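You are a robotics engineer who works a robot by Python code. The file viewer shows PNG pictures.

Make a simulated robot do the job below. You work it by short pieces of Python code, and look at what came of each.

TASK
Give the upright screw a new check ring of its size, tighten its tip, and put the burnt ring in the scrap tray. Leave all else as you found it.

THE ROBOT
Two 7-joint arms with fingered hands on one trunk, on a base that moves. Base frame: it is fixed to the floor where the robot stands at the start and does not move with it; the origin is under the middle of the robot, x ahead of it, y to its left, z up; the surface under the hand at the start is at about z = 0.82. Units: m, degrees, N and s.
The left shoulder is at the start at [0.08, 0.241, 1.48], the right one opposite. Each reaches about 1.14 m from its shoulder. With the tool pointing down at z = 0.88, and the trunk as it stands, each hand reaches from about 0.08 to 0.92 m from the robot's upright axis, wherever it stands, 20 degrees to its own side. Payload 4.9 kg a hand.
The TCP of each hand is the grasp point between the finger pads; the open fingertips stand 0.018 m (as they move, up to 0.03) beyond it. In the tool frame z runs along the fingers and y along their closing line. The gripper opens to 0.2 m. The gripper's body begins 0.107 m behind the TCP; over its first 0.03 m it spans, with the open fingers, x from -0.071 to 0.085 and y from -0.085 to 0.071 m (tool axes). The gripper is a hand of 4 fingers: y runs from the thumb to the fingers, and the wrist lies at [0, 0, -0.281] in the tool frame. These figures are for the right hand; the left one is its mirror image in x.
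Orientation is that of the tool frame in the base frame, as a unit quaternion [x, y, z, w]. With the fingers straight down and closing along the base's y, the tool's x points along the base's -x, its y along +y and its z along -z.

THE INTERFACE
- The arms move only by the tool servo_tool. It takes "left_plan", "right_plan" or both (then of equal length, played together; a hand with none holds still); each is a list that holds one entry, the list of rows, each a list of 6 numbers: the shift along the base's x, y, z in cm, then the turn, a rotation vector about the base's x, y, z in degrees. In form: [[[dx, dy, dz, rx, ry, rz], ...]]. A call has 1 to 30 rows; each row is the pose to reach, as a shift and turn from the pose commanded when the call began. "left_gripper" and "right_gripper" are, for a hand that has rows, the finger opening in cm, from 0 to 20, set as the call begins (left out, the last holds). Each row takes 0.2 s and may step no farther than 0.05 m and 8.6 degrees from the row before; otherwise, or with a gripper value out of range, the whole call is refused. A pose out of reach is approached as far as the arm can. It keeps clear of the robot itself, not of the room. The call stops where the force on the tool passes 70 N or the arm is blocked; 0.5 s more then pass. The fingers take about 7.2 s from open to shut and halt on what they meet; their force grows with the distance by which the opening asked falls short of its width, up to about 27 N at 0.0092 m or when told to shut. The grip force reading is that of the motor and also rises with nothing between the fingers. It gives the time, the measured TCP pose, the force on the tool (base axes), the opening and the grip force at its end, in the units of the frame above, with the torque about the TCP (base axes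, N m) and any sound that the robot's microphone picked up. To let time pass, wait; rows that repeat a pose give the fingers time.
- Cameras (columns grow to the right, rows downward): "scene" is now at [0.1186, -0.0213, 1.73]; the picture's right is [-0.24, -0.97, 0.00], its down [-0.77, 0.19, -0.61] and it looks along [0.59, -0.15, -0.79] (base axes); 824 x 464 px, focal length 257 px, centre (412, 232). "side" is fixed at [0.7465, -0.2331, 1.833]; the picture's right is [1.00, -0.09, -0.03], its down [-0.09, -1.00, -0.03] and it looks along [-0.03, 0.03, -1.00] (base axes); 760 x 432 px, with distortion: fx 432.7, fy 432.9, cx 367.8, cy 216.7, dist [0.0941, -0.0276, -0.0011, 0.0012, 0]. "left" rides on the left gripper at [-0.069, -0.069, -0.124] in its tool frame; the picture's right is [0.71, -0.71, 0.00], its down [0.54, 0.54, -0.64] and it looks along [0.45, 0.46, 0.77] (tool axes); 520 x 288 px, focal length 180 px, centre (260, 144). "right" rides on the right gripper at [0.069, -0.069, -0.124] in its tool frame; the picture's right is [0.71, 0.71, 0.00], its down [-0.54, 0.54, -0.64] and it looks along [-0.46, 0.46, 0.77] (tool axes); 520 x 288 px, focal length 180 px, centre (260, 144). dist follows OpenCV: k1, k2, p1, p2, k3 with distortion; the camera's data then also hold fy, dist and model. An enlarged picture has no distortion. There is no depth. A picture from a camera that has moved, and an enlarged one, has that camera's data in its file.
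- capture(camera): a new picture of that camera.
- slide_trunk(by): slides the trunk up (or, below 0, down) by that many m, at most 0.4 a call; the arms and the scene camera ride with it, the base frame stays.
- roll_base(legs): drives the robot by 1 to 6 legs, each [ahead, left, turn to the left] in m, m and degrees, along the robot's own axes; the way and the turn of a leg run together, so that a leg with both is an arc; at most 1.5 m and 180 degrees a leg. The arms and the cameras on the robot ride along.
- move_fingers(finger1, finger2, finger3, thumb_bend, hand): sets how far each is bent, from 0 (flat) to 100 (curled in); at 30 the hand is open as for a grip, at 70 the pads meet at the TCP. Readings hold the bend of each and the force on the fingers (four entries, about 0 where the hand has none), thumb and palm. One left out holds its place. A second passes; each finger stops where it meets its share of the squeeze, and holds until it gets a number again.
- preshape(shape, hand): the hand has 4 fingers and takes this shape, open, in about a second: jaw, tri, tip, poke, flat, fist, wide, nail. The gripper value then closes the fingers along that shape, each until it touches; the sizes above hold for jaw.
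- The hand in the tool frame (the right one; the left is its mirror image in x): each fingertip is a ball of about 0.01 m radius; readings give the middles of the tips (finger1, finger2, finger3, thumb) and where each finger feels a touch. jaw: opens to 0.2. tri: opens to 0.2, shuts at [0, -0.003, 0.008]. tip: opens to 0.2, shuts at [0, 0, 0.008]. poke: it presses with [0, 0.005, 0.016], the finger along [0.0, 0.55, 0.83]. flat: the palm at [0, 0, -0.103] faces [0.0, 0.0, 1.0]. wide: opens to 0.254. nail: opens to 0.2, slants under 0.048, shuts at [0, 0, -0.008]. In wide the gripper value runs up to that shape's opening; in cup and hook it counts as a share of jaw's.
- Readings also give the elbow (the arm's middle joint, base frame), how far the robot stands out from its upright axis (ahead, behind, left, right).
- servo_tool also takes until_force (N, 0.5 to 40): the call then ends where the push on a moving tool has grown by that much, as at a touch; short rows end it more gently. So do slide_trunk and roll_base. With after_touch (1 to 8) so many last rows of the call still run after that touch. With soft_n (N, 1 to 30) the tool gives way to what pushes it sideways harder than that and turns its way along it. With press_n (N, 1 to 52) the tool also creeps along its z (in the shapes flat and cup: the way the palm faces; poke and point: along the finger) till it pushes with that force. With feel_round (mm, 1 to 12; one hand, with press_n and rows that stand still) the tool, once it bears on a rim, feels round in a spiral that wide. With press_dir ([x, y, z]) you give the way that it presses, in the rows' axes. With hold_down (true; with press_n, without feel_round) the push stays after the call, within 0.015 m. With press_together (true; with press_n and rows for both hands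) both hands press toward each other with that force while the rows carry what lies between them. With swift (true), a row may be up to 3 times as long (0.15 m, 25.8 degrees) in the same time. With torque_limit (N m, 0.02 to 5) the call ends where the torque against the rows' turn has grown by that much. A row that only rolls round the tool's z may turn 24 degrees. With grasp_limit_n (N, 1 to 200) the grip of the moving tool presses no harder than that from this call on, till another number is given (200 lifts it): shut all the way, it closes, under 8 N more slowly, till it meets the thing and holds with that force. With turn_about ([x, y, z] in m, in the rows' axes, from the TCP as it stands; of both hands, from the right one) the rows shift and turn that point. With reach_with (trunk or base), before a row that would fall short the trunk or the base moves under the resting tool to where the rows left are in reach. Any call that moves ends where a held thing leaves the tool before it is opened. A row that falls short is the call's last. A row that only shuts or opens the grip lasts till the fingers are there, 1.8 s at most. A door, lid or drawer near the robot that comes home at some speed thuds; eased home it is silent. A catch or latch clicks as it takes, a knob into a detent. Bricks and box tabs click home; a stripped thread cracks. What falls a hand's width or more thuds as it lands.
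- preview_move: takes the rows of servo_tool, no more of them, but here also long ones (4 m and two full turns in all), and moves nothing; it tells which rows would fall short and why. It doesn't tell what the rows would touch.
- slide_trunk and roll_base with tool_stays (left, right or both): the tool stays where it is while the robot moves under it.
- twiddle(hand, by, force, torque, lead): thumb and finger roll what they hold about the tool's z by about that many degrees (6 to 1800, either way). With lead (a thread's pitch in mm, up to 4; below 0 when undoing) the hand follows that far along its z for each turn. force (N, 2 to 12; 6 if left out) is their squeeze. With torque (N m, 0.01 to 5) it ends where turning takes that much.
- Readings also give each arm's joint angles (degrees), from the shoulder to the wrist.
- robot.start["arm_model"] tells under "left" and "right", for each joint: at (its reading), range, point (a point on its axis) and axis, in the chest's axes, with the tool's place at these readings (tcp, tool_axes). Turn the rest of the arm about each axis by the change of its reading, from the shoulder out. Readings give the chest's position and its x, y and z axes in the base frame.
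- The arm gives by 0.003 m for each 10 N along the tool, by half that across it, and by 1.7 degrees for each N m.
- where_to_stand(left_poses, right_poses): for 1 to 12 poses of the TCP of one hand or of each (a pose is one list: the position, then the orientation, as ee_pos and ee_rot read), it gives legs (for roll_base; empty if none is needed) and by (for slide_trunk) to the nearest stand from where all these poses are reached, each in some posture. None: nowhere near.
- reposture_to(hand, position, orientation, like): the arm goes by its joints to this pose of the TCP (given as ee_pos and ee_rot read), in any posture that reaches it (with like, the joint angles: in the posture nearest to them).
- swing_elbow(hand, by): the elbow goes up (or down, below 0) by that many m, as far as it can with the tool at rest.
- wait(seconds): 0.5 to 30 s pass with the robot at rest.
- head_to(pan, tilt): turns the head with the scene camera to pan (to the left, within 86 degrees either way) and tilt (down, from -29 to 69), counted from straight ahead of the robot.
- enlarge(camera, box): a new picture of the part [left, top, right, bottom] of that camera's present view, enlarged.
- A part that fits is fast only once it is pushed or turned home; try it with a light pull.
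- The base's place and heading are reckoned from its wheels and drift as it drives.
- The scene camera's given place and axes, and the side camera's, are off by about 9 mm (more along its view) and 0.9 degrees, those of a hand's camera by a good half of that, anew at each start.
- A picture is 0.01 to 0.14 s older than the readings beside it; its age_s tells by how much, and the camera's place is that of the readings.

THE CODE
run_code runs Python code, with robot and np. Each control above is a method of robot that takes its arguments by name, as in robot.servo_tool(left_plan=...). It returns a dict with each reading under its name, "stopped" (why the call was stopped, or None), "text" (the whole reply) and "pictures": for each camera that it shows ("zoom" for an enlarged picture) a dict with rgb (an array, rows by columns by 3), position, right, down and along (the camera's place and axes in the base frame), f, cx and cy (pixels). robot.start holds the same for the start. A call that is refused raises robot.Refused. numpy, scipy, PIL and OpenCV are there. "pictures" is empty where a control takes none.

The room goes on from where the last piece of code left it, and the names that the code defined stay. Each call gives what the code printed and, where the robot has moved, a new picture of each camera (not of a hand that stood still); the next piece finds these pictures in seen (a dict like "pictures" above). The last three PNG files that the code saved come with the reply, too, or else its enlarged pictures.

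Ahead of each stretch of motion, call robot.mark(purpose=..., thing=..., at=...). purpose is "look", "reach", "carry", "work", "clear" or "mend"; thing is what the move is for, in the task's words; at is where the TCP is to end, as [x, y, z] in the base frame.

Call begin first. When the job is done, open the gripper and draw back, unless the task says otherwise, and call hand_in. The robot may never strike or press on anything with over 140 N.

Request:
begin()

```text
The code runs in /workdir/runs/start0.
time_s: 0.0
left_ee_pos: [0.7217, 0.266, 0.9605]
left_ee_rot: [-0.001, 1.0, 0.0, -0.001]
left_force: [0.7, 0.0, 0.0]
left_torque: [0.0, -0.03, -0.02]
left_grip_width: 0.1999
left_grip_force: 0.1
left_shape: jaw
left_bend: [30.0, 30.0, 30.0, 30.0]
left_finger forces: [0.0, 0.0, 0.1, 0.0, 0.0, 0.1]
left_fingertips: [[-0.1105, -0.0001, 0.0082], [0.0006, 0.1095, 0.0077], [0.1097, 0.0001, 0.0082], [0.0004, -0.1097, 0.0085]]
left_joint angles: [-2.9, 28.2, 7.4, 87.4, -3.8, -115.2, 84.8]
left_elbow: [0.327, 0.2342, 1.1055]
right_ee_pos: [0.6642, -0.2792, 1.0625]
right_ee_rot: [0.0, 1.0, -0.001, -0.001]
right_force: [0.2, -0.2, 0.5]
right_torque: [0.0, 0.02, 0.02]
right_grip_width: 0.1998
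right_grip_force: 0.1
right_shape: jaw
right_bend: [30.0, 30.0, 30.0, 30.0]
right_finger forces: [0.1, 0.0, 0.0, 0.0, 0.1, 0.0]
right_fingertips: [[0.1088, 0.0, 0.0083], [0.0005, 0.1089, 0.008], [-0.1093, 0.0004, 0.0076], [-0.0001, -0.1105, 0.0077]]
right_joint angles: [50.5, 48.4, -68.9, 104.4, 50.3, -115.1, -53.4]
right_elbow: [0.3292, -0.4811, 1.1982]
trunk travel left (down, up): [-0.498, 0.342]
robot x, y, heading: [-0.0054, -0.0019, -0.0]
stands out: [0.843, 0.3, 0.386, 0.575]
chest position: [0.0073, -0.0008, 1.4802]
chest axes: [[1.0, 0.0, -0.0047], [0.0, 1.0, 0.0008], [0.0047, -0.0008, 1.0]]
head pan, tilt: [-13.9, 52.0]
at 0 s; pictures: scene, right, left, side
```

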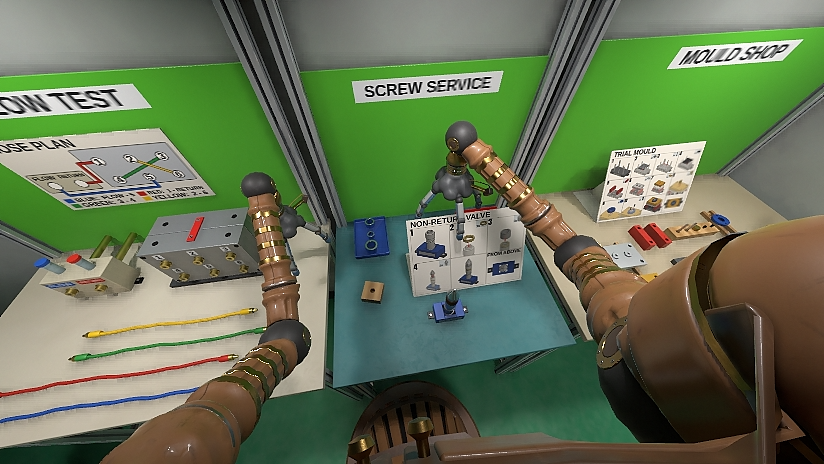

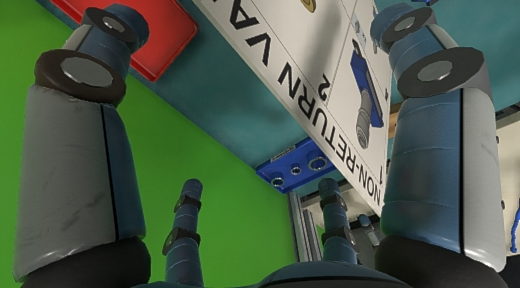

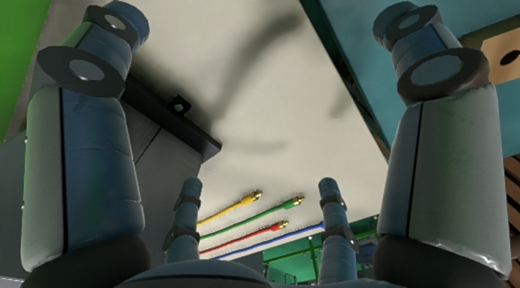

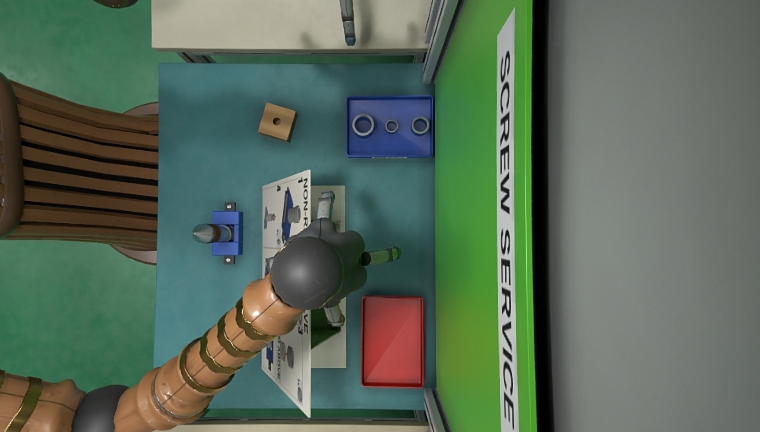

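```python
from PIL import Image
def save(p,name):
    Image.fromarray(np.asarray(p['rgb']).astype(np.uint8)).save(name)
def zoom(cam,box,name):
    r=robot.enlarge(camera=cam,box=box)
    p=r['pictures']['zoom']; save(p,name); return p
z1=zoom('scene',[395,200,535,305],'a.png')
z2=zoom('scene',[415,275,485,330],'b.png')
z3=zoom('side',[330,80,450,175],'c.png')
print({k:v for k,v in z1.items() if k!='rgb'}, z1['rgb'].shape)
print(robot.start.keys())
print(robot.start['arm_model'])
```

```text
{'position': array([ 0.1186, -0.0213,  1.73  ]), 'right': array([-2.397e-01, -9.708e-01,  4.000e-04]), 'down': array([-0.7677,  0.1894, -0.6122]), 'along': array([ 0.5943, -0.147 , -0.7907]), 'f': 1137.1, 'cx': 177.8, 'cy': 141.4, 'age_s': 0.036} (464, 824, 3)
dict_keys(['stopped', 'text', 'time_s', 'left_ee_pos', 'left_ee_rot', 'left_force', 'left_torque', 'left_grip_width', 'left_grip_force', 'left_shape', 'left_bend', 'left_finger forces', 'left_fingertips', 'left_joint angles', 'left_elbow', 'right_ee_pos', 'right_ee_rot', 'right_force', 'right_torque', 'right_grip_width', 'right_grip_force', 'right_shape', 'right_bend', 'right_finger forces', 'right_fingertips', 'right_joint angles', 'right_elbow', 'trunk travel left (down, up)', 'robot x, y, heading', 'stands out', 'chest position', 'chest axes', 'head pan, tilt', 'pictures', 'arm_model'])
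{'left': {'at': [-2.94, 28.17, 7.36, 87.45, -3.8, -115.17, 84.8], 'range': [[-107.0, 107.0], [-66.0, 124.0], [-147.0, 147.0], [2.0, 147.0], [-164.0, 164.0], [-115.0, 115.0], [-172.0, 172.0]], 'point': [[0.0726, 0.2422, 0.1106], [0.0731, 0.2421, 0.0003], [0.1369, 0.2388, -0.1177], [0.3221, 0.2344, -0.3734], [0.4587, 0.2441, -0.3535], [0.7107, 0.2672, -0.232], [0.7113, 0.2671, -0.302]], 'axis': [[-0.0047, 0.0008, 1.0], [-0.0513, -0.9987, 0.0005], [-0.4756, 0.0249, 0.8793], [0.0616, -0.9962, 0.0615], [-0.8978, -0.0823, -0.4326], [0.0904, -0.9959, 0.0017], [-0.0082, 0.001, 1.0]], 'slides': [False, False, False, False, False, False, False], 'tcp': [0.713, 0.2669, -0.5127], 'tool_axes': [[-1.0, 0.0001, -0.0082], [0.0001, 1.0, -0.001], [0.0082, -0.001, -1.0]]}, 'right': {'at': [50.51, 48.4, -68.92, 104.45, 50.31, -115.06, -53.4], 'range': [[-107.0, 107.0], [-66.0, 124.0], [-147.0, 147.0], [2.0, 147.0], [-164.0, 164.0], [-115.0, 115.0], [-172.0, 172.0]], 'point': [[0.0726, -0.2397, 0.111], [0.0731, -0.2398, 0.0007], [0.1373, -0.3173, -0.088], [0.3232, -0.4811, -0.2837], [0.447, -0.4287, -0.2507], [0.6501, -0.277, -0.1303], [0.6507, -0.277, -0.2003]], 'axis': [[0.0047, -0.0008, -1.0], [-0.7717, -0.636, -0.0031], [0.4787, -0.5776, -0.6612], [0.1131, -0.7063, 0.6988], [0.7237, 0.5405, 0.4291], [0.5961, -0.8029, 0.0059], [0.0085, -0.001, -1.0]], 'slides': [False, False, False, False, False, False, False], 'tcp': [0.6525, -0.2772, -0.411], 'tool_axes': [[-1.0, 0.0001, -0.0085], [0.0002, 1.0, -0.001], [0.0085, -0.001, -1.0]]}}
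at 0 s; pictures: a.png, b.png, c.png
```

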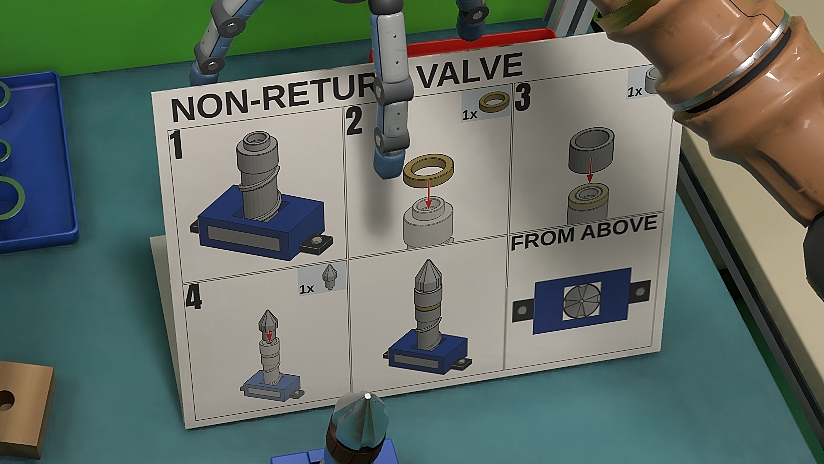

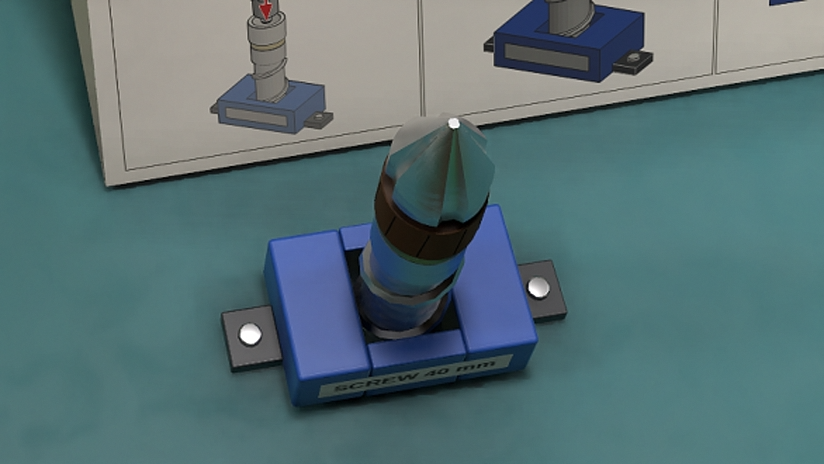

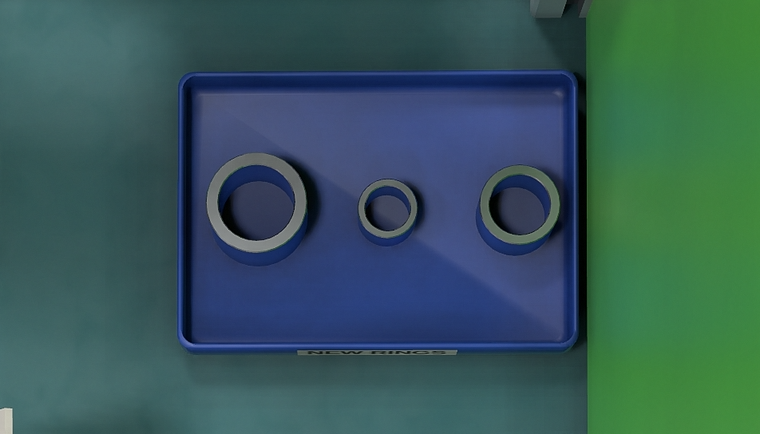

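```python
z4=zoom('scene',[405,250,475,297],'a.png')
z5=zoom('scene',[450,210,530,260],'b.png')
z6=zoom('side',[175,195,275,270],'c.png')
```

```text
at 0 s; pictures: a.png, b.png, c.png
```

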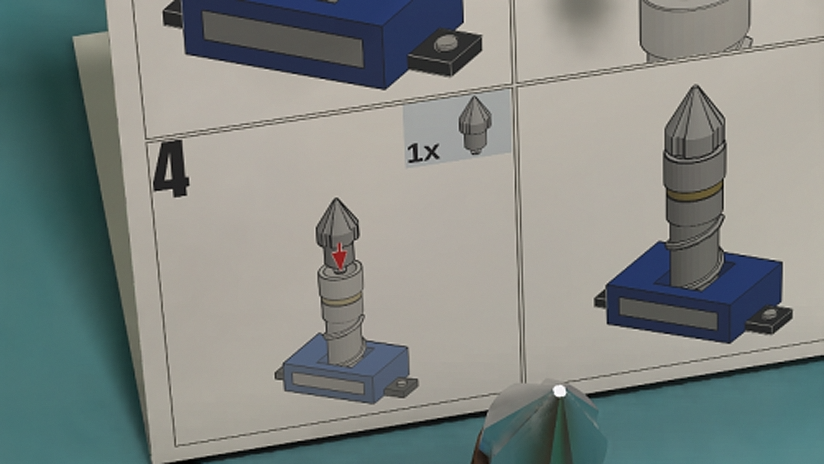

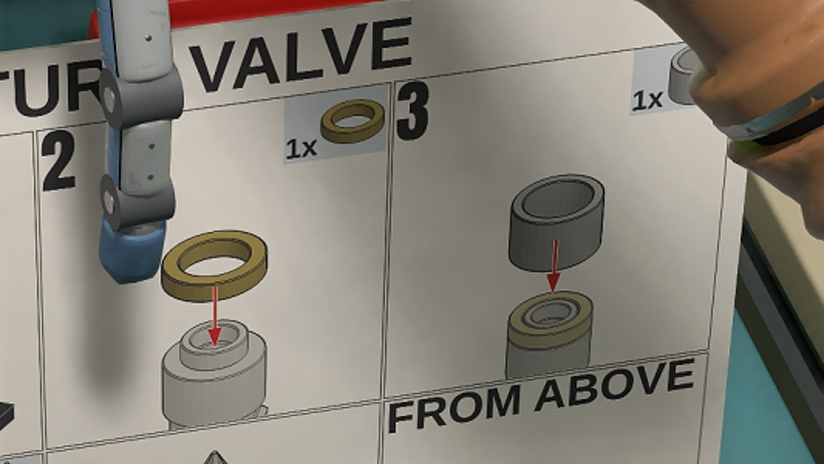

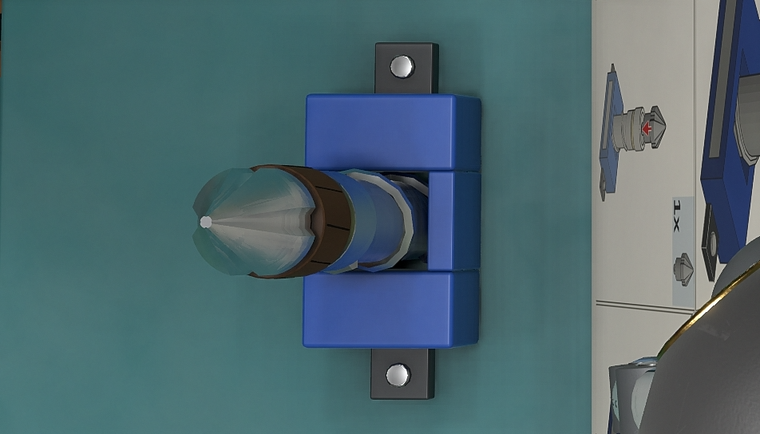

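```python
z7=zoom('scene',[335,210,415,265],'a.png')
z8=zoom('scene',[340,270,410,315],'b.png')
z9=zoom('side',[230,85,330,160],'c.png')
```

```text
at 0 s; pictures: a.png, b.png, c.png
```

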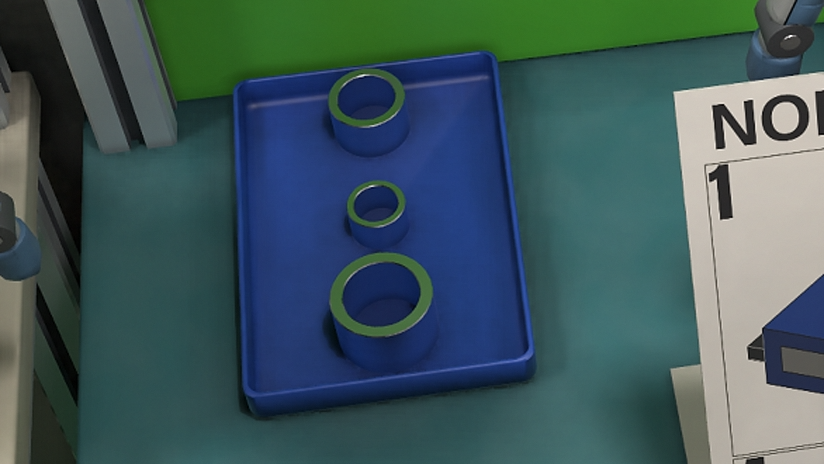

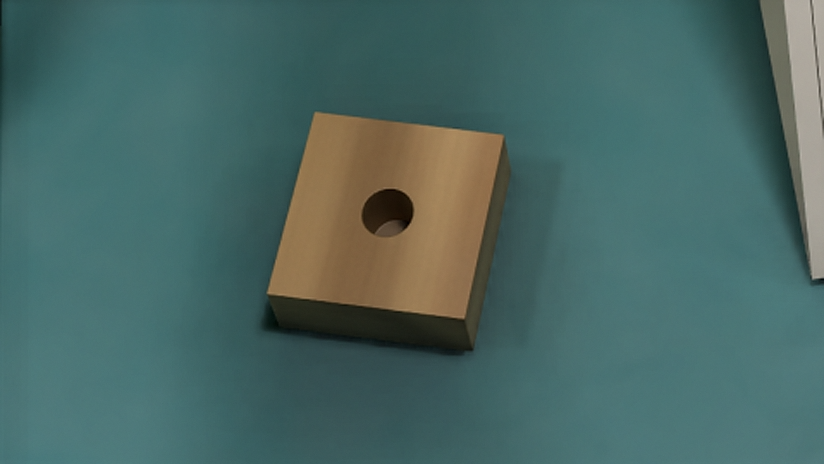

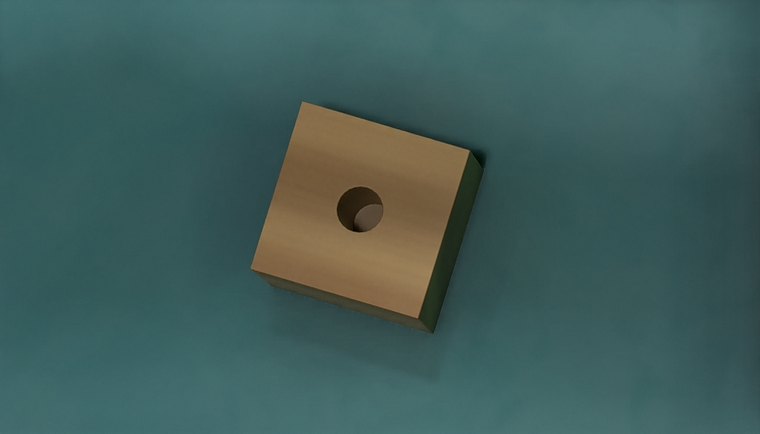

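```python
np.set_printoptions(precision=4,suppress=True,linewidth=160)
def ray(p,uv):
    d=np.array(p['along'])+np.array(p['right'])*(uv[0]-p['cx'])/p['f']+np.array(p['down'])*(uv[1]-p['cy'])/p.get('fy',p['f'])
    return np.array(p['position'],float), d/np.linalg.norm(d)
def tri(*obs):
    A=np.zeros((3,3));b=np.zeros(3)
    rs=[ray(p,uv) for p,uv in obs]
    for o,d in rs:
        M=np.eye(3)-np.outer(d,d);A+=M;b+=M@o
    x=np.linalg.solve(A,b)
    return x,[ (lambda v:v-(v@d)*d)(x-o) for o,d in rs]
def onz(p,uv,z):
    o,d=ray(p,uv);return o+d*(z-o[2])/d[2]
def proj(p,X):
    v=np.array(X)-p['position'];z=v@p['along']
    return np.array([p['cx']+p['f']*(v@p['right'])/z,p['cy']+p.get('fy',p['f'])*(v@p['down'])/z])
pairs={'apex':((z2,(454,123)),(z6,(205,222))),
'boltL':((z2,(250,334)),(z6,(401,66))),
'boltR':((z2,(538,287)),(z6,(398,375))),
'blk1':((z8,(315,112)),(z9,(469,150))),
'blk2':((z8,(503,135)),(z9,(419,318))),
'blk3':((z8,(465,319)),(z9,(250,268))),
'blk4':((z8,(267,294)),(z9,(302,101))),
'hole':((z8,(387,213)),(z9,(360,209))),
'big':((z7,(381,295)),(z3,(256,202))),
'small':((z7,(376,203)),(z3,(387,205))),
'med':((z7,(366,97)),(z3,(520,204)))}
for k,v in pairs.items():
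    x,r=tri(*v);print(k,x,r[0])
print({k:v for k,v in z3.items() if k!='rgb'})
for n,(a,b) in {'big':((206,202),(307,202)),'small':((358,205),(417,205)),'med':((480,204),(560,204))}.items():
    print(n,np.linalg.norm(onz(z3,a,0.85)-onz(z3,b,0.85)))
za=zoom('side',[290,170,430,340],'a.png')
zb=zoom('scene',[400,150,520,250],'b.png')
zc=zoom('side',[250,260,450,430],'c.png')
```

```text
apex [ 0.4042 -0.214   1.0414] [ 0.0019  0.0051 -0.0007]
boltL [ 0.41   -0.1544  0.8643] [ 0.0017  0.0047 -0.0002]
boltR [ 0.3998 -0.2738  0.8658] [ 0.0018  0.0047 -0.0008]
blk1 [0.5803 0.0423 0.8813] [0.0011 0.0036 0.0009]
blk2 [ 0.5558 -0.0203  0.881 ] [0.0013 0.0039 0.0006]
blk3 [0.4925 0.0044 0.8807] [0.0014 0.0044 0.0007]
blk4 [0.5175 0.0674 0.8797] [0.0012 0.0038 0.0009]
hole [0.5366 0.0236 0.8806] [0.0012 0.0038 0.0008]
big [ 0.7268 -0.0022  0.8898] [0.0009 0.0028 0.0007]
small [ 0.7889 -0.0074  0.8808] [0.0009 0.003  0.0008]
med [ 0.8516 -0.0134  0.8873] [0.0006 0.002  0.0005]
{'position': array([ 0.7465, -0.2331,  1.833 ]), 'right': array([ 0.9958, -0.0865, -0.0302]), 'down': array([-0.0874, -0.9957, -0.0317]), 'along': array([-0.0273,  0.0342, -0.999 ]), 'f': 2002.9, 'cx': 278.1, 'cy': 626.1, 'age_s': 0.082}
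big 0.05001218315263479
small 0.029097626946281464
med 0.03929691722256031
at 0 s; pictures: a.png, b.png, c.png
```

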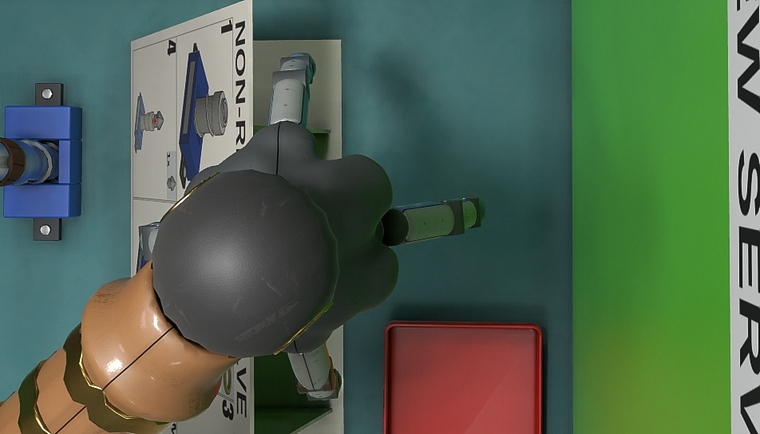

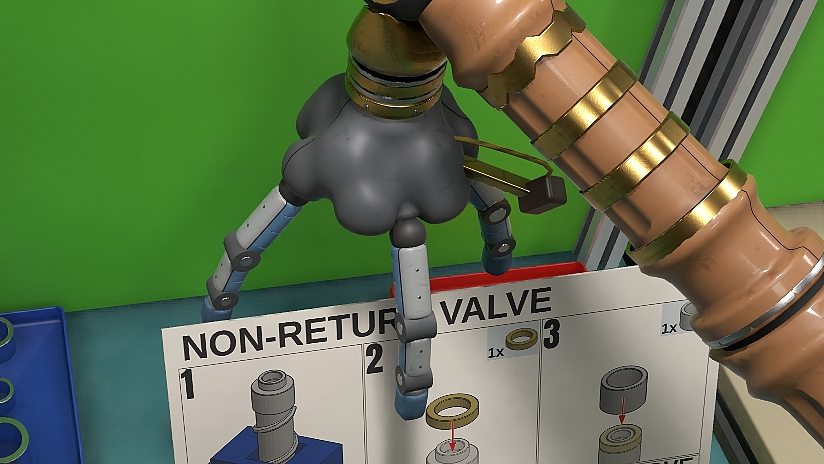

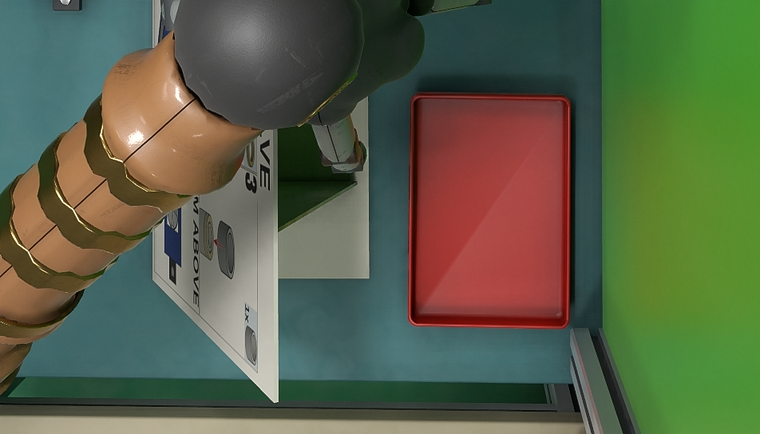

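```python
zd=zoom('scene',[340,55,520,125],'a.png')
ze=zoom('side',[410,0,560,100],'b.png')
zf=zoom('scene',[270,170,370,280],'c.png')
```

```text
at 0 s; pictures: a.png, b.png, c.png
```

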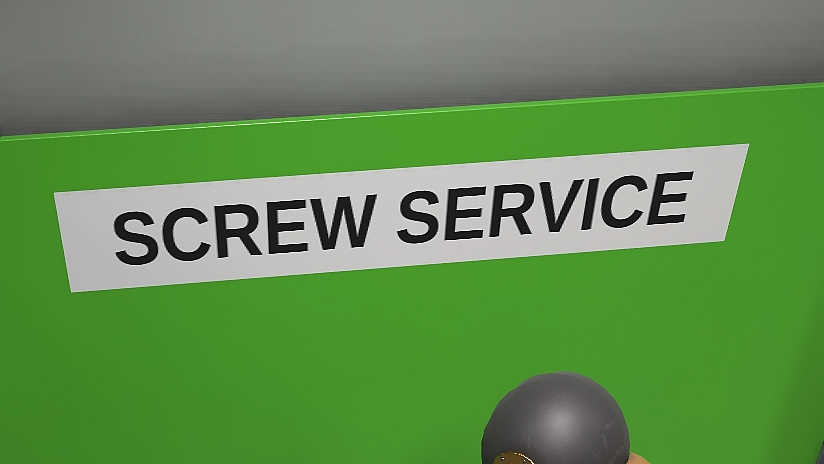

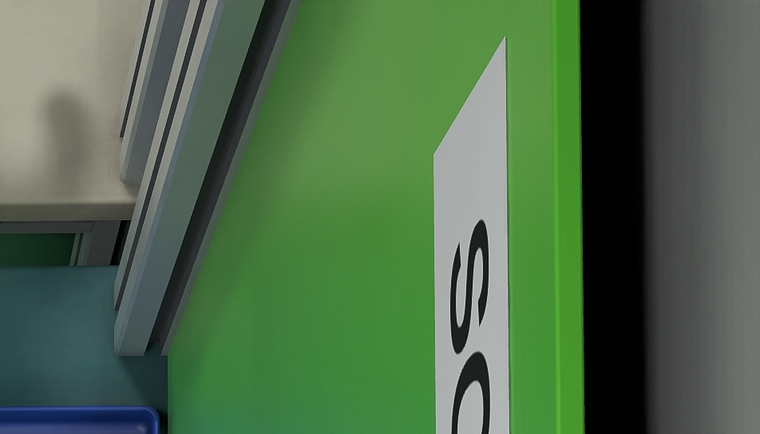

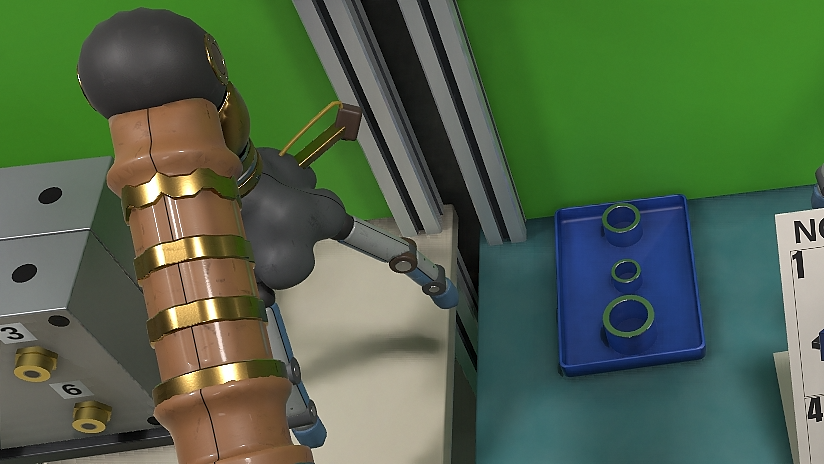

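```python
zg=zoom('right',[240,130,350,200],'a.png')
zh=zoom('left',[420,20,520,110],'b.png')
zi=zoom('side',[290,0,410,70],'c.png')
```

```text
at 0 s; pictures: a.png, b.png, c.png
```

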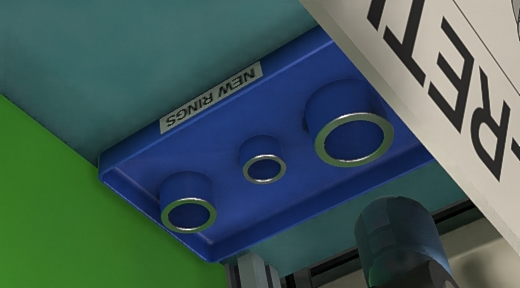

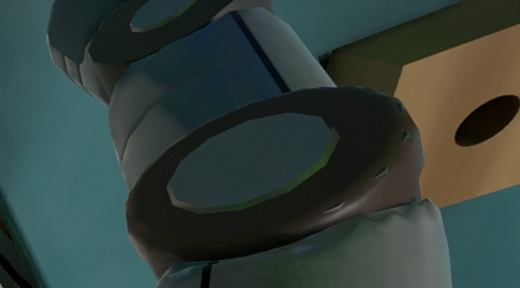

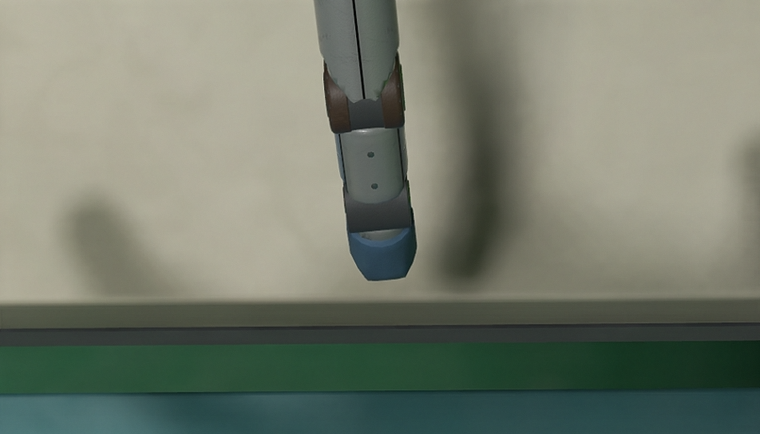

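```python
from scipy.spatial.transform import Rotation as Rot
from scipy.optimize import least_squares
S=robot.start
def tipw(r,h,i):
    return np.array(r[h+'_ee_pos'])+Rot.from_quat(r[h+'_ee_rot']).apply(r[h+'_fingertips'][i])
for p in (z1,z2,z4,z5,z7,z8,zb,zd,zf): p['cam']='scene'
for p in (z3,z6,z9,za,zc,ze,zi): p['cam']='side'
zg['cam']='right';zh['cam']='left'
def zoom(cam,box,name=None):
    r=robot.enlarge(camera=cam,box=[int(round(b)) for b in box])
    p=r['pictures']['zoom']; p['cam']=cam
    if name: save(p,name)
    return p
CAMS=['scene','side','right','left']
CAL={c:np.zeros(6) for c in CAMS}
def fix(p,cal=None):
    c=(cal or CAL)[p['cam']]
    M=np.array([p['right'],p['down'],p['along']]).T
    u,_,vt=np.linalg.svd(M);M=u@vt
    M2=M@Rot.from_rotvec(c[3:]).as_matrix()
    q=dict(p);q['position']=np.array(p['position'])+M@c[:3];q['right'],q['down'],q['along']=M2.T
    return q
OBS={k:list(v) for k,v in pairs.items()}
OBS['big'].append((zg,(354,139)));OBS['small'].append((zg,(264,168)));OBS['med'].append((zg,(188,215)))
OBS['hole'].append((zh,(488,120)));OBS['blk1'].append((zh,(402,65)))
OBS['lab1']=[(zd,(54,193)),(ze,(505,37))];OBS['lab2']=[(zd,(71,292)),(ze,(434,154))]
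OBS['cardBL']=[(z1,(187,428)),(za,(131,41))]
KNOWN=[(tipw(S,'left',3),zi,(382,256)),(tipw(S,'left',3),zf,(444,294)),(tipw(S,'left',2),zf,(311,432)),
(tipw(S,'right',0),zb,(410,404)),(tipw(S,'right',1),zb,(217,311)),(tipw(S,'right',3),zb,(497,260)),
(tipw(S,'right',1),za,(300,67)),(tipw(S,'right',3),za,(324,383)),(tipw(S,'right',2),za,(468,211))]
def BA(extra=None,show=True):
    keys=list(OBS)
    x0=np.concatenate([CAL[c] for c in CAMS]+[tri(*[(fix(p),uv) for p,uv in OBS[k]])[0] for k in keys])
    def res(x):
        cal={c:x[6*i:6*i+6] for i,c in enumerate(CAMS)};P={k:x[24+3*i:27+3*i] for i,k in enumerate(keys)}
        out=[];cache={}
        def F(p):
            if id(p) not in cache: cache[id(p)]=fix(p,cal)
            return cache[id(p)]
        for c in CAMS:
            s=1 if c in('scene','side') else 0.55
            out+=list(cal[c][:3]/(s*np.array([.005,.005,.009])))+list(cal[c][3:]/(s*np.radians(.55)))
        for k in keys:
            for p,uv in OBS[k]:
                q=F(p);d=(P[k]-q['position'])@q['along']
                out+=list((proj(q,P[k])-uv)*d/q['f']/0.0006)
        for X,p,uv in KNOWN:
            q=F(p);d=(X-q['position'])@q['along']
            out+=list((proj(q,X)-uv)*d/q['f']/0.002)
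        if extra: out+=extra(P)
        return np.array(out)
    s=least_squares(res,x0,x_scale=0.01)
    for i,c in enumerate(CAMS): CAL[c]=s.x[6*i:6*i+6]
    P={k:s.x[24+3*i:27+3*i] for i,k in enumerate(keys)}
    sd=np.sqrt(np.diag(np.linalg.inv(s.jac.T@s.jac)))
    if show:
        print('cost',s.cost,len(s.fun)-len(s.x))
        for c in CAMS: print(c,CAL[c][:3]*1000,np.degrees(CAL[c][3:]))
        for i,k in enumerate(keys): print(k,P[k],sd[24+3*i:27+3*i]*1000)
        for X,p,uv in KNOWN: print(p['cam'],proj(fix(p),X)-uv)
    return P
def ex(P):
    return [(P['boltL'][2]-P['boltR'][2])/.0005]+[(P['blk%d'%i][2]-P['hole'][2])/.0005 for i in (1,2,3,4)]+list((P['lab1']-P['lab2'])[:2]/.0005)+list((P['apex']-(P['boltL']+P['boltR'])/2)[:2]/.0007)
P=BA(ex)
```

```text
cost 14.733155224936464 51
scene [-5.014   4.2762  1.0291] [-0.7289 -0.1597 -0.1265]
side [ 2.4011  5.9484 -2.8297] [ 0.13    0.2559 -0.507 ]
right [0.1584 1.0161 5.1357] [-0.0643  0.0467  0.0039]
left [-0.5627  0.28    6.1953] [-0.0372 -0.1823 -0.0232]
apex [ 0.4007 -0.2155  1.0153] [1.1341 1.098  2.0762]
boltL [ 0.4055 -0.1536  0.8294] [1.1952 1.1078 2.4712]
boltR [ 0.396  -0.2774  0.8294] [1.3162 1.234  2.4791]
blk1 [0.5796 0.0509 0.848 ] [1.0949 0.9815 2.058 ]
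blk2 [ 0.5547 -0.014   0.848 ] [1.0823 0.949  2.0828]
blk3 [0.4893 0.011  0.8482] [1.1152 1.0503 2.0917]
blk4 [0.5145 0.0761 0.8481] [1.1521 1.1129 2.0955]
hole [0.5344 0.0311 0.8481] [1.1028 0.9968 2.0542]
big [0.7313 0.0064 0.8542] [1.2022 0.9527 2.3399]
small [0.7967 0.0016 0.8414] [1.3452 1.0166 2.4955]
med [ 0.862  -0.004   0.8479] [1.526  1.0848 2.6086]
lab1 [ 0.8958 -0.0335  1.4091] [1.9389 1.3785 1.782 ]
lab2 [ 0.8958 -0.0334  1.3495] [1.9074 1.3364 1.8103]
cardBL [ 0.485  -0.112   0.8256] [1.1358 1.0018 2.4565]
side [  2.2767 -14.1903]
scene [1.4387 1.9339]
scene [ 0.8983 -1.081 ]
scene [-1.1082 -2.0336]
scene [1.2796 3.7011]
scene [0.004  1.2862]
side [0.8114 2.6317]
side [ 0.9802 -1.0619]
side [0.2954 0.2387]
at 0 s; pictures: none, as the robot has not moved
```

```python
import cv2
def circ(c,r,n=90,R=None):
    t=np.linspace(0,2*np.pi,n);v=np.stack([r*np.cos(t),r*np.sin(t),0*t],1)
    if R is not None: v=R.apply(v)
    return np.array(c)+v
def overlay(p,curves,name,gain=1.0,sc=1):
    q=fix(p);im=np.clip(np.asarray(p['rgb']).astype(float)*gain,0,255).astype(np.uint8)
    im=cv2.resize(im,None,fx=sc,fy=sc,interpolation=cv2.INTER_CUBIC)
    cols=[(255,0,0),(255,255,0),(0,255,0),(255,0,255),(0,255,255),(255,128,0),(255,255,255)]
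    for i,cv in enumerate(curves):
        for X in cv:
            u=proj(q,X)*sc;cv2.circle(im,(int(round(u[0])),int(round(u[1]))),1,cols[i%7],-1)
    Image.fromarray(im).save(name)
s1=zoom('scene',[432,286,468,316]);s2=zoom('side',[188,218,238,248])
AX=np.array([0.4007,-0.2155])
overlay(s1,[],'a.png',1.7,1.5);overlay(s2,[],'b.png',1.7,1.5)
print(s1['f'],s2['f'])
sd=zoom('side',[250,160,370,230],'c.png')
```

```text
3980.0 6309.2
at 0 s; pictures: a.png, b.png, c.png
```

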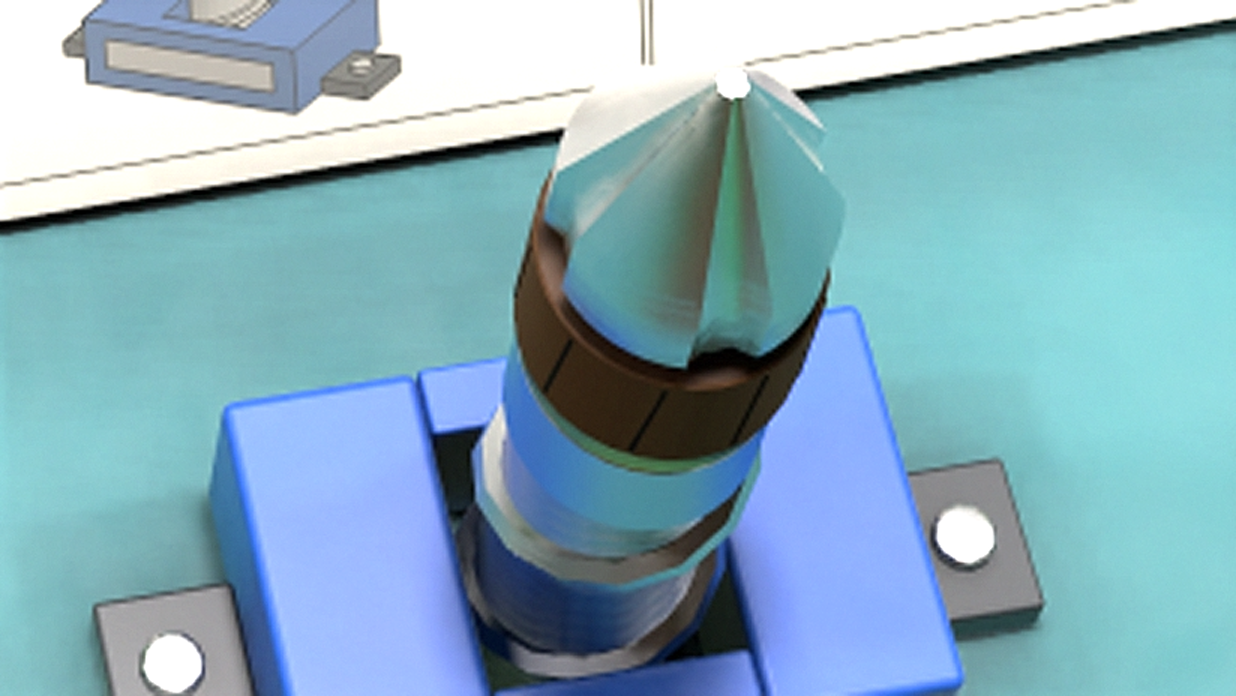

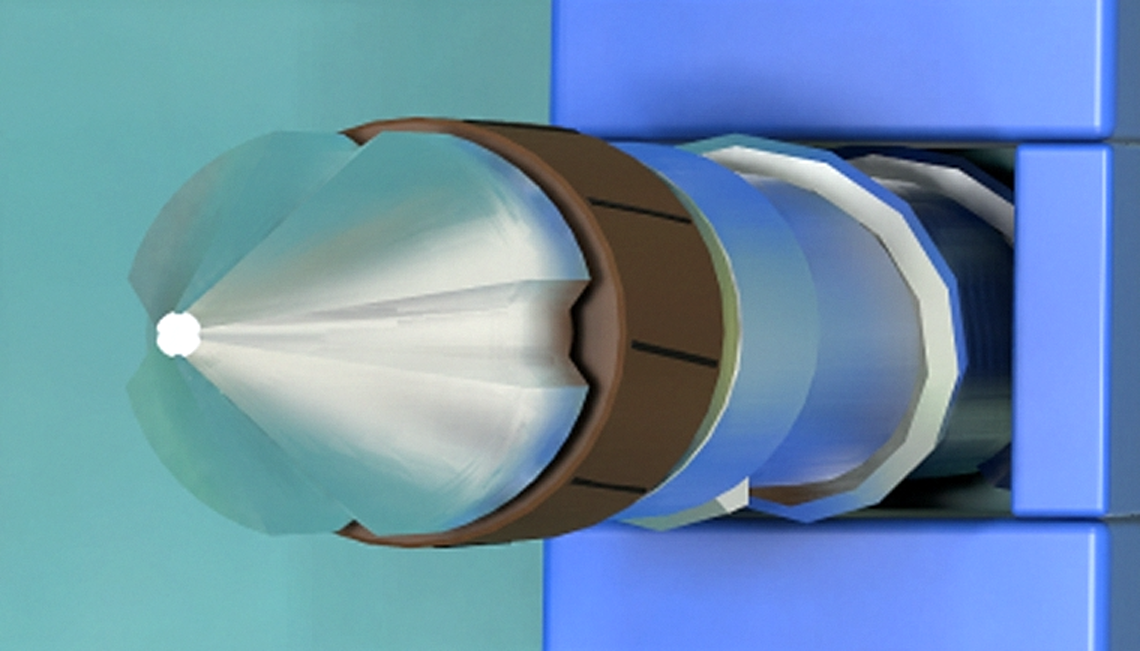

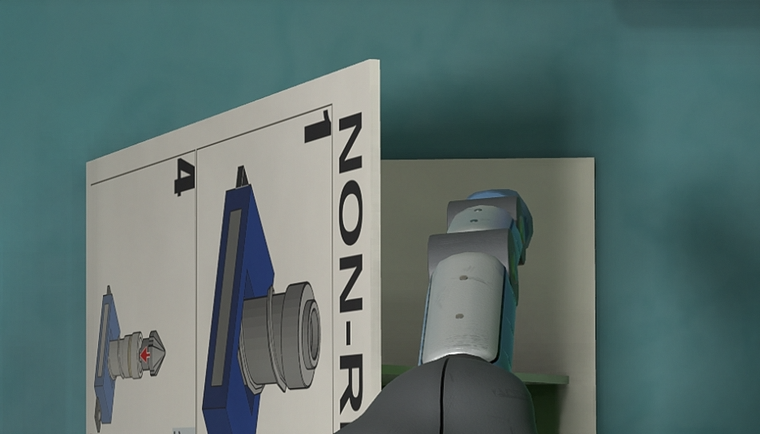

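```python
def fitcirc(obs,x0,free):
    x0=np.array(x0,float)
    def res(v):
        x=x0.copy();x[free]=v
        return [np.linalg.norm((onz(fix(p),uv,x[2])-x[:3])[:2])-x[3] for p,uvs in obs for uv in uvs]
    s=least_squares(res,x0[free],x_scale=0.01);x=x0.copy();x[free]=s.x
    return x,np.abs(s.fun).max()*1000
d=lambda L,s=1.5:[(a/s,b/s) for a,b in L]
print('apex',tri((fix(s1),(733/1.5,82/1.5)),(fix(s2),(178/1.5,334/1.5))))
print('head top',fitcirc([(s2,d([(128,278),(165,200),(272,132),(127,392),(165,470),(270,534)]))],[*AX,0.98,0.018],[2,3]))
print('head bot',fitcirc([(s2,d([(440,134),(540,190),(588,280),(587,387),(540,474),(440,532)]))],[*AX,0.97,0.018],[2,3]))
print('head bot sc',fitcirc([(s1,d([(563,292),(620,345),(688,367),(757,357),(800,320)]))],[*AX,0.97,0.018],[2,3]))
print('ring top',fitcirc([(s2,d([(420,118),(560,178),(627,333),(560,490),(420,547)]))],[*AX,0.96,0.02],[2,3]))
print('ring bot',fitcirc([(s2,d([(615,145),(692,221),(722,333),(718,365),(645,492)]))],[*AX,0.94,0.02],[2,3]))
print('card TL',tri((fix(z1),(152,93)),(fix(sd),(370,59))))
zt=tri((fix(z1),(152,93)),(fix(sd),(370,59)))[0][2]
print('card TR',onz(fix(zc),(274,402),zt))
print('scrap',[onz(fix(zc),u,0.84) for u in[(412,94),(572,96),(569,328),(409,325)]])
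print('newtray',[onz(fix(z3),u,0.838) for u in[(179,72),(577,72),(577,350),(178,350)]])
print('tray rim',tri((fix(z3),(182,346)),(fix(z7),(530,358))),tri((fix(z3),(573,75)),(fix(z7),(238,85))))
print('wall',onz(fix(z3),(587,204),0.82),onz(fix(zc),(602,200),0.82))
print('post',onz(fix(ze),(115,355),0.82),onz(fix(ze),(165,355),0.82))
print('med',fitcirc([(z3,[(480,204),(560,204),(520,165),(520,244)]),(z7,[(328,99),(405,95),(366,68),(366,127)])],[.862,-.004,.848,.02],[0,1,2,3]))
print('med in',fitcirc([(z3,[(490,204),(550,204),(520,174),(520,234)])],[.862,-.004,.848,.015],[0,1,3]))
print('hole',fitcirc([(z9,[(337,209),(384,209),(360,186),(360,232)])],[.534,.031,.848,.01],[0,1,3]))
h1=zoom('scene',[410,120,510,245],'a.png');h2=zoom('side',[265,185,410,330],'b.png');h3=zoom('scene',[230,165,340,280],'c.png')
```

```text
apex (array([ 0.4009, -0.2155,  1.0152]), [array([-0.    , -0.0001,  0.    ]), array([ 0.    ,  0.0001, -0.    ])])
head top (array([ 0.4007, -0.2155,  0.9831,  0.019 ]), np.float64(0.2482303149044067))
head bot (array([ 0.4007, -0.2155,  0.9677,  0.019 ]), np.float64(0.2860005528184557))
head bot sc (array([ 0.4007, -0.2155,  0.9667,  0.0185]), np.float64(0.4240131124629426))
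ring top (array([ 0.4007, -0.2155,  0.9625,  0.02  ]), np.float64(0.3688973184415335))
ring bot (array([ 0.4007, -0.2155,  0.9387,  0.0201]), np.float64(0.0800335759693141))
card TL (array([ 0.6349, -0.122 ,  1.0849]), [array([0., 0., 0.]), array([-0., -0., -0.])])
card TR [ 0.6055 -0.5414  1.0849]
scrap [array([ 0.6995, -0.3829,  0.84  ]), array([ 0.8388, -0.395 ,  0.84  ]), array([ 0.8198, -0.5942,  0.84  ]), array([ 0.6814, -0.5821,  0.84  ])]
newtray [array([0.6978, 0.0792, 0.838 ]), array([0.8969, 0.062 , 0.838 ]), array([ 0.8853, -0.0776,  0.838 ]), array([ 0.6865, -0.0612,  0.838 ])]
tray rim (array([ 0.6889, -0.0586,  0.8378]), [array([0.0002, 0.0007, 0.0001]), array([-0.0002, -0.0007, -0.0001])]) (array([0.895 , 0.0612, 0.8373]), [array([0.0001, 0.0003, 0.0001]), array([-0.0001, -0.0003, -0.0001])])
wall [ 0.899  -0.0006  0.82  ] [ 0.8595 -0.4916  0.82  ]
post [0.8787 0.0979 0.82  ] [0.9052 0.0956 0.82  ]
med (array([ 0.862 , -0.0042,  0.8474,  0.0199]), np.float64(0.4707982155573338))
med in (array([ 0.8619, -0.0044,  0.848 ,  0.0149]), np.float64(0.07873694281860556))
hole (array([0.5347, 0.0311, 0.848 , 0.0093]), np.float64(0.08905777569735013))
at 0 s; pictures: a.png, b.png, c.png
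```

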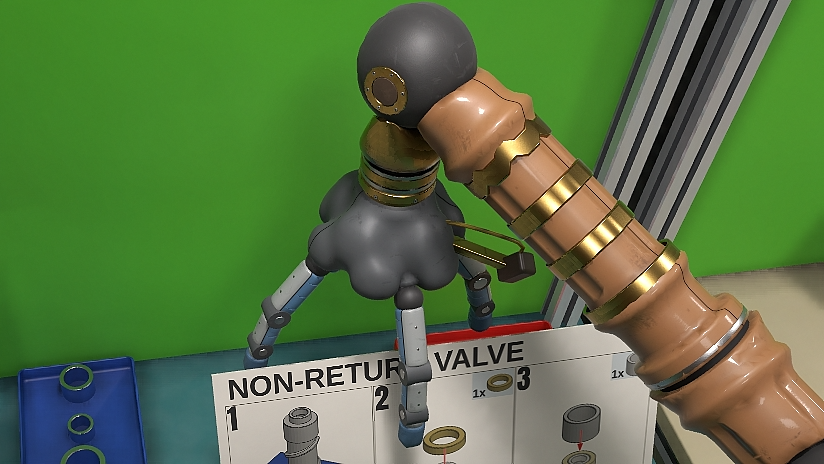

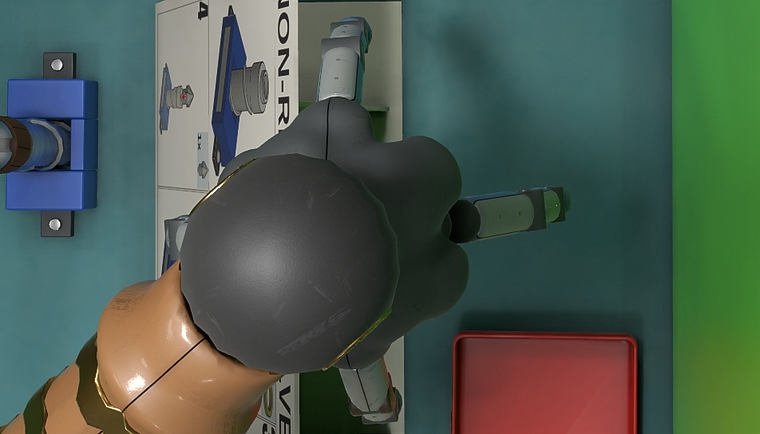

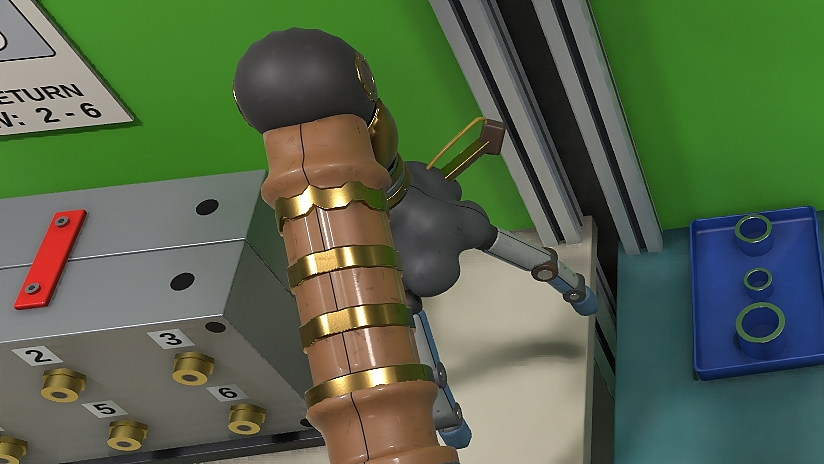

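```python
DOWN=Rot.from_quat([0,1,0,0])
def Rz(a): return Rot.from_euler('z',a,degrees=True)
def Ry(a): return Rot.from_euler('y',a,degrees=True)
def Rx(a): return Rot.from_euler('x',a,degrees=True)
def fk(h,q,r=None):
    m=S['arm_model'][h];r=r or LAST
    R=Rot.identity();t=np.zeros(3);pts=[]
    for i in range(7):
        p=np.array(m['point'][i]);a=np.array(m['axis'][i]);a=a/np.linalg.norm(a)
        pts.append(R.apply(p)+t)
        Ri=Rot.from_rotvec(a*np.radians(q[i]-m['at'][i]))
        t=R.apply(p-Ri.apply(p))+t;R=R*Ri
    pts.append(R.apply(m['tcp'])+t)
    C=np.array(r['chest axes']).T;c=np.array(r['chest position'])
    T=Rot.from_matrix(C)*R*Rot.from_matrix(np.array(m['tool_axes']).T)
    return np.array(pts)@C.T+c,T
LAST=S
for h in('left','right'):
    pts,T=fk(h,S[h+'_joint angles']);print(pts[[3,5,7]],T.as_quat())
def bez(pts,t):
    pts=[np.array(p,float) for p in pts]
    while len(pts)>1: pts=[a*(1-t)+b*t for a,b in zip(pts,pts[1:])]
    return pts[0]
def ease(n,ramp=3):
    w=np.array([min(1,(i+1)/(ramp+0.5),(n-i)/(ramp+0.5)) for i in range(n)]);return np.cumsum(w)/w.sum()
p0=np.array(S['left_ee_pos'])
ctrl=[p0,[0.62,0.20,1.08],[0.40,0.05,1.11],[0.4008,-0.2155,1.07]]
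rows=[list((bez(ctrl,t)-p0)*100)+[0,0,-240*s] for t,s in zip(ease(30,5),ease(30,1))]
r=robot.preview_move(left_plan=[rows]);print(r)
for pos,R in(([0.76,-0.48,0.845],DOWN),([0.86,-0.004,0.845],Rz(-4.5)*Ry(-25)*DOWN),([0.4,-0.2155,0.96],DOWN),([0.4,-0.2155,0.96],Ry(-25)*DOWN)):
    print(robot.where_to_stand(right_poses=[pos+list(R.as_quat())])['text'])
# finger geometry
def onplane(p,uv,X,n):
    o,dd=ray(fix(p),uv);return o+dd*((np.array(X)-o)@n)/(dd@n)
tp=np.array(S['right_ee_pos'])
for uv,off in(((317,263),0),((280,318),-.012),((262,351),-.012),((256,362),0)):
    print(onplane(h1,uv,tp+[off,0,0],np.array([1.,0,0]))-tp)
for uv in((462,180),(468,280),(450,150),(420,136)): print('lobe',onz(fix(h2),uv,tp[2]+.125)-tp)
print('wrist',onz(fix(h2),(396,262),tp[2]+.281)-tp,onz(fix(h2),(288,155),tp[2]+.281)-tp)
zoom('right',[370,0,470,60],'a.png');zoom('scene',[480,240,530,290],'b.png');
```

```text
[[0.3278 0.2341 1.1056]
 [0.7171 0.2673 1.245 ]
 [0.7179 0.2671 0.9643]] [-0.0006  1.     -0.0003  0.0013]
[[ 0.3292 -0.4816  1.1946]
 [ 0.657  -0.2779  1.3465]
 [ 0.6579 -0.278   1.0658]] [ 0.0004  1.     -0.0003  0.0015]
{'stopped': None, 'text': 'every row is in reach\nleft fingertips at the last pose, as now bent (base frame): [[0.345, -0.12, 1.063], [0.305, -0.27, 1.063], [0.455, -0.311, 1.063], [0.495, -0.16, 1.063]]', 'every row is in reach': '', 'left fingertips at the last pose, as now bent (base frame)': [[0.345, -0.12, 1.063], [0.305, -0.27, 1.063], [0.455, -0.311, 1.063], [0.495, -0.16, 1.063]], 'pictures': {}}
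legs: [[0.0, 0.0, 15.0]]
by: -0.2
legs: [[0.0, 0.0, 15.0]]
by: -0.2
legs: []
by: 0.0
legs: []
by: 0.0
[0.     0.0594 0.1061]
[-0.012   0.0928  0.0603]
[-0.012   0.1078  0.0213]
[ 0.      0.1097 -0.0071]
lobe [0.062  0.0216 0.125 ]
lobe [ 0.0612 -0.028   0.125 ]
lobe [0.0572 0.0369 0.125 ]
lobe [0.0429 0.045  0.125 ]
wrist [ 0.0402 -0.0029  0.281 ] [0.0023 0.0405 0.281 ]
at 0 s; pictures: scene, side, a.png, b.png
```

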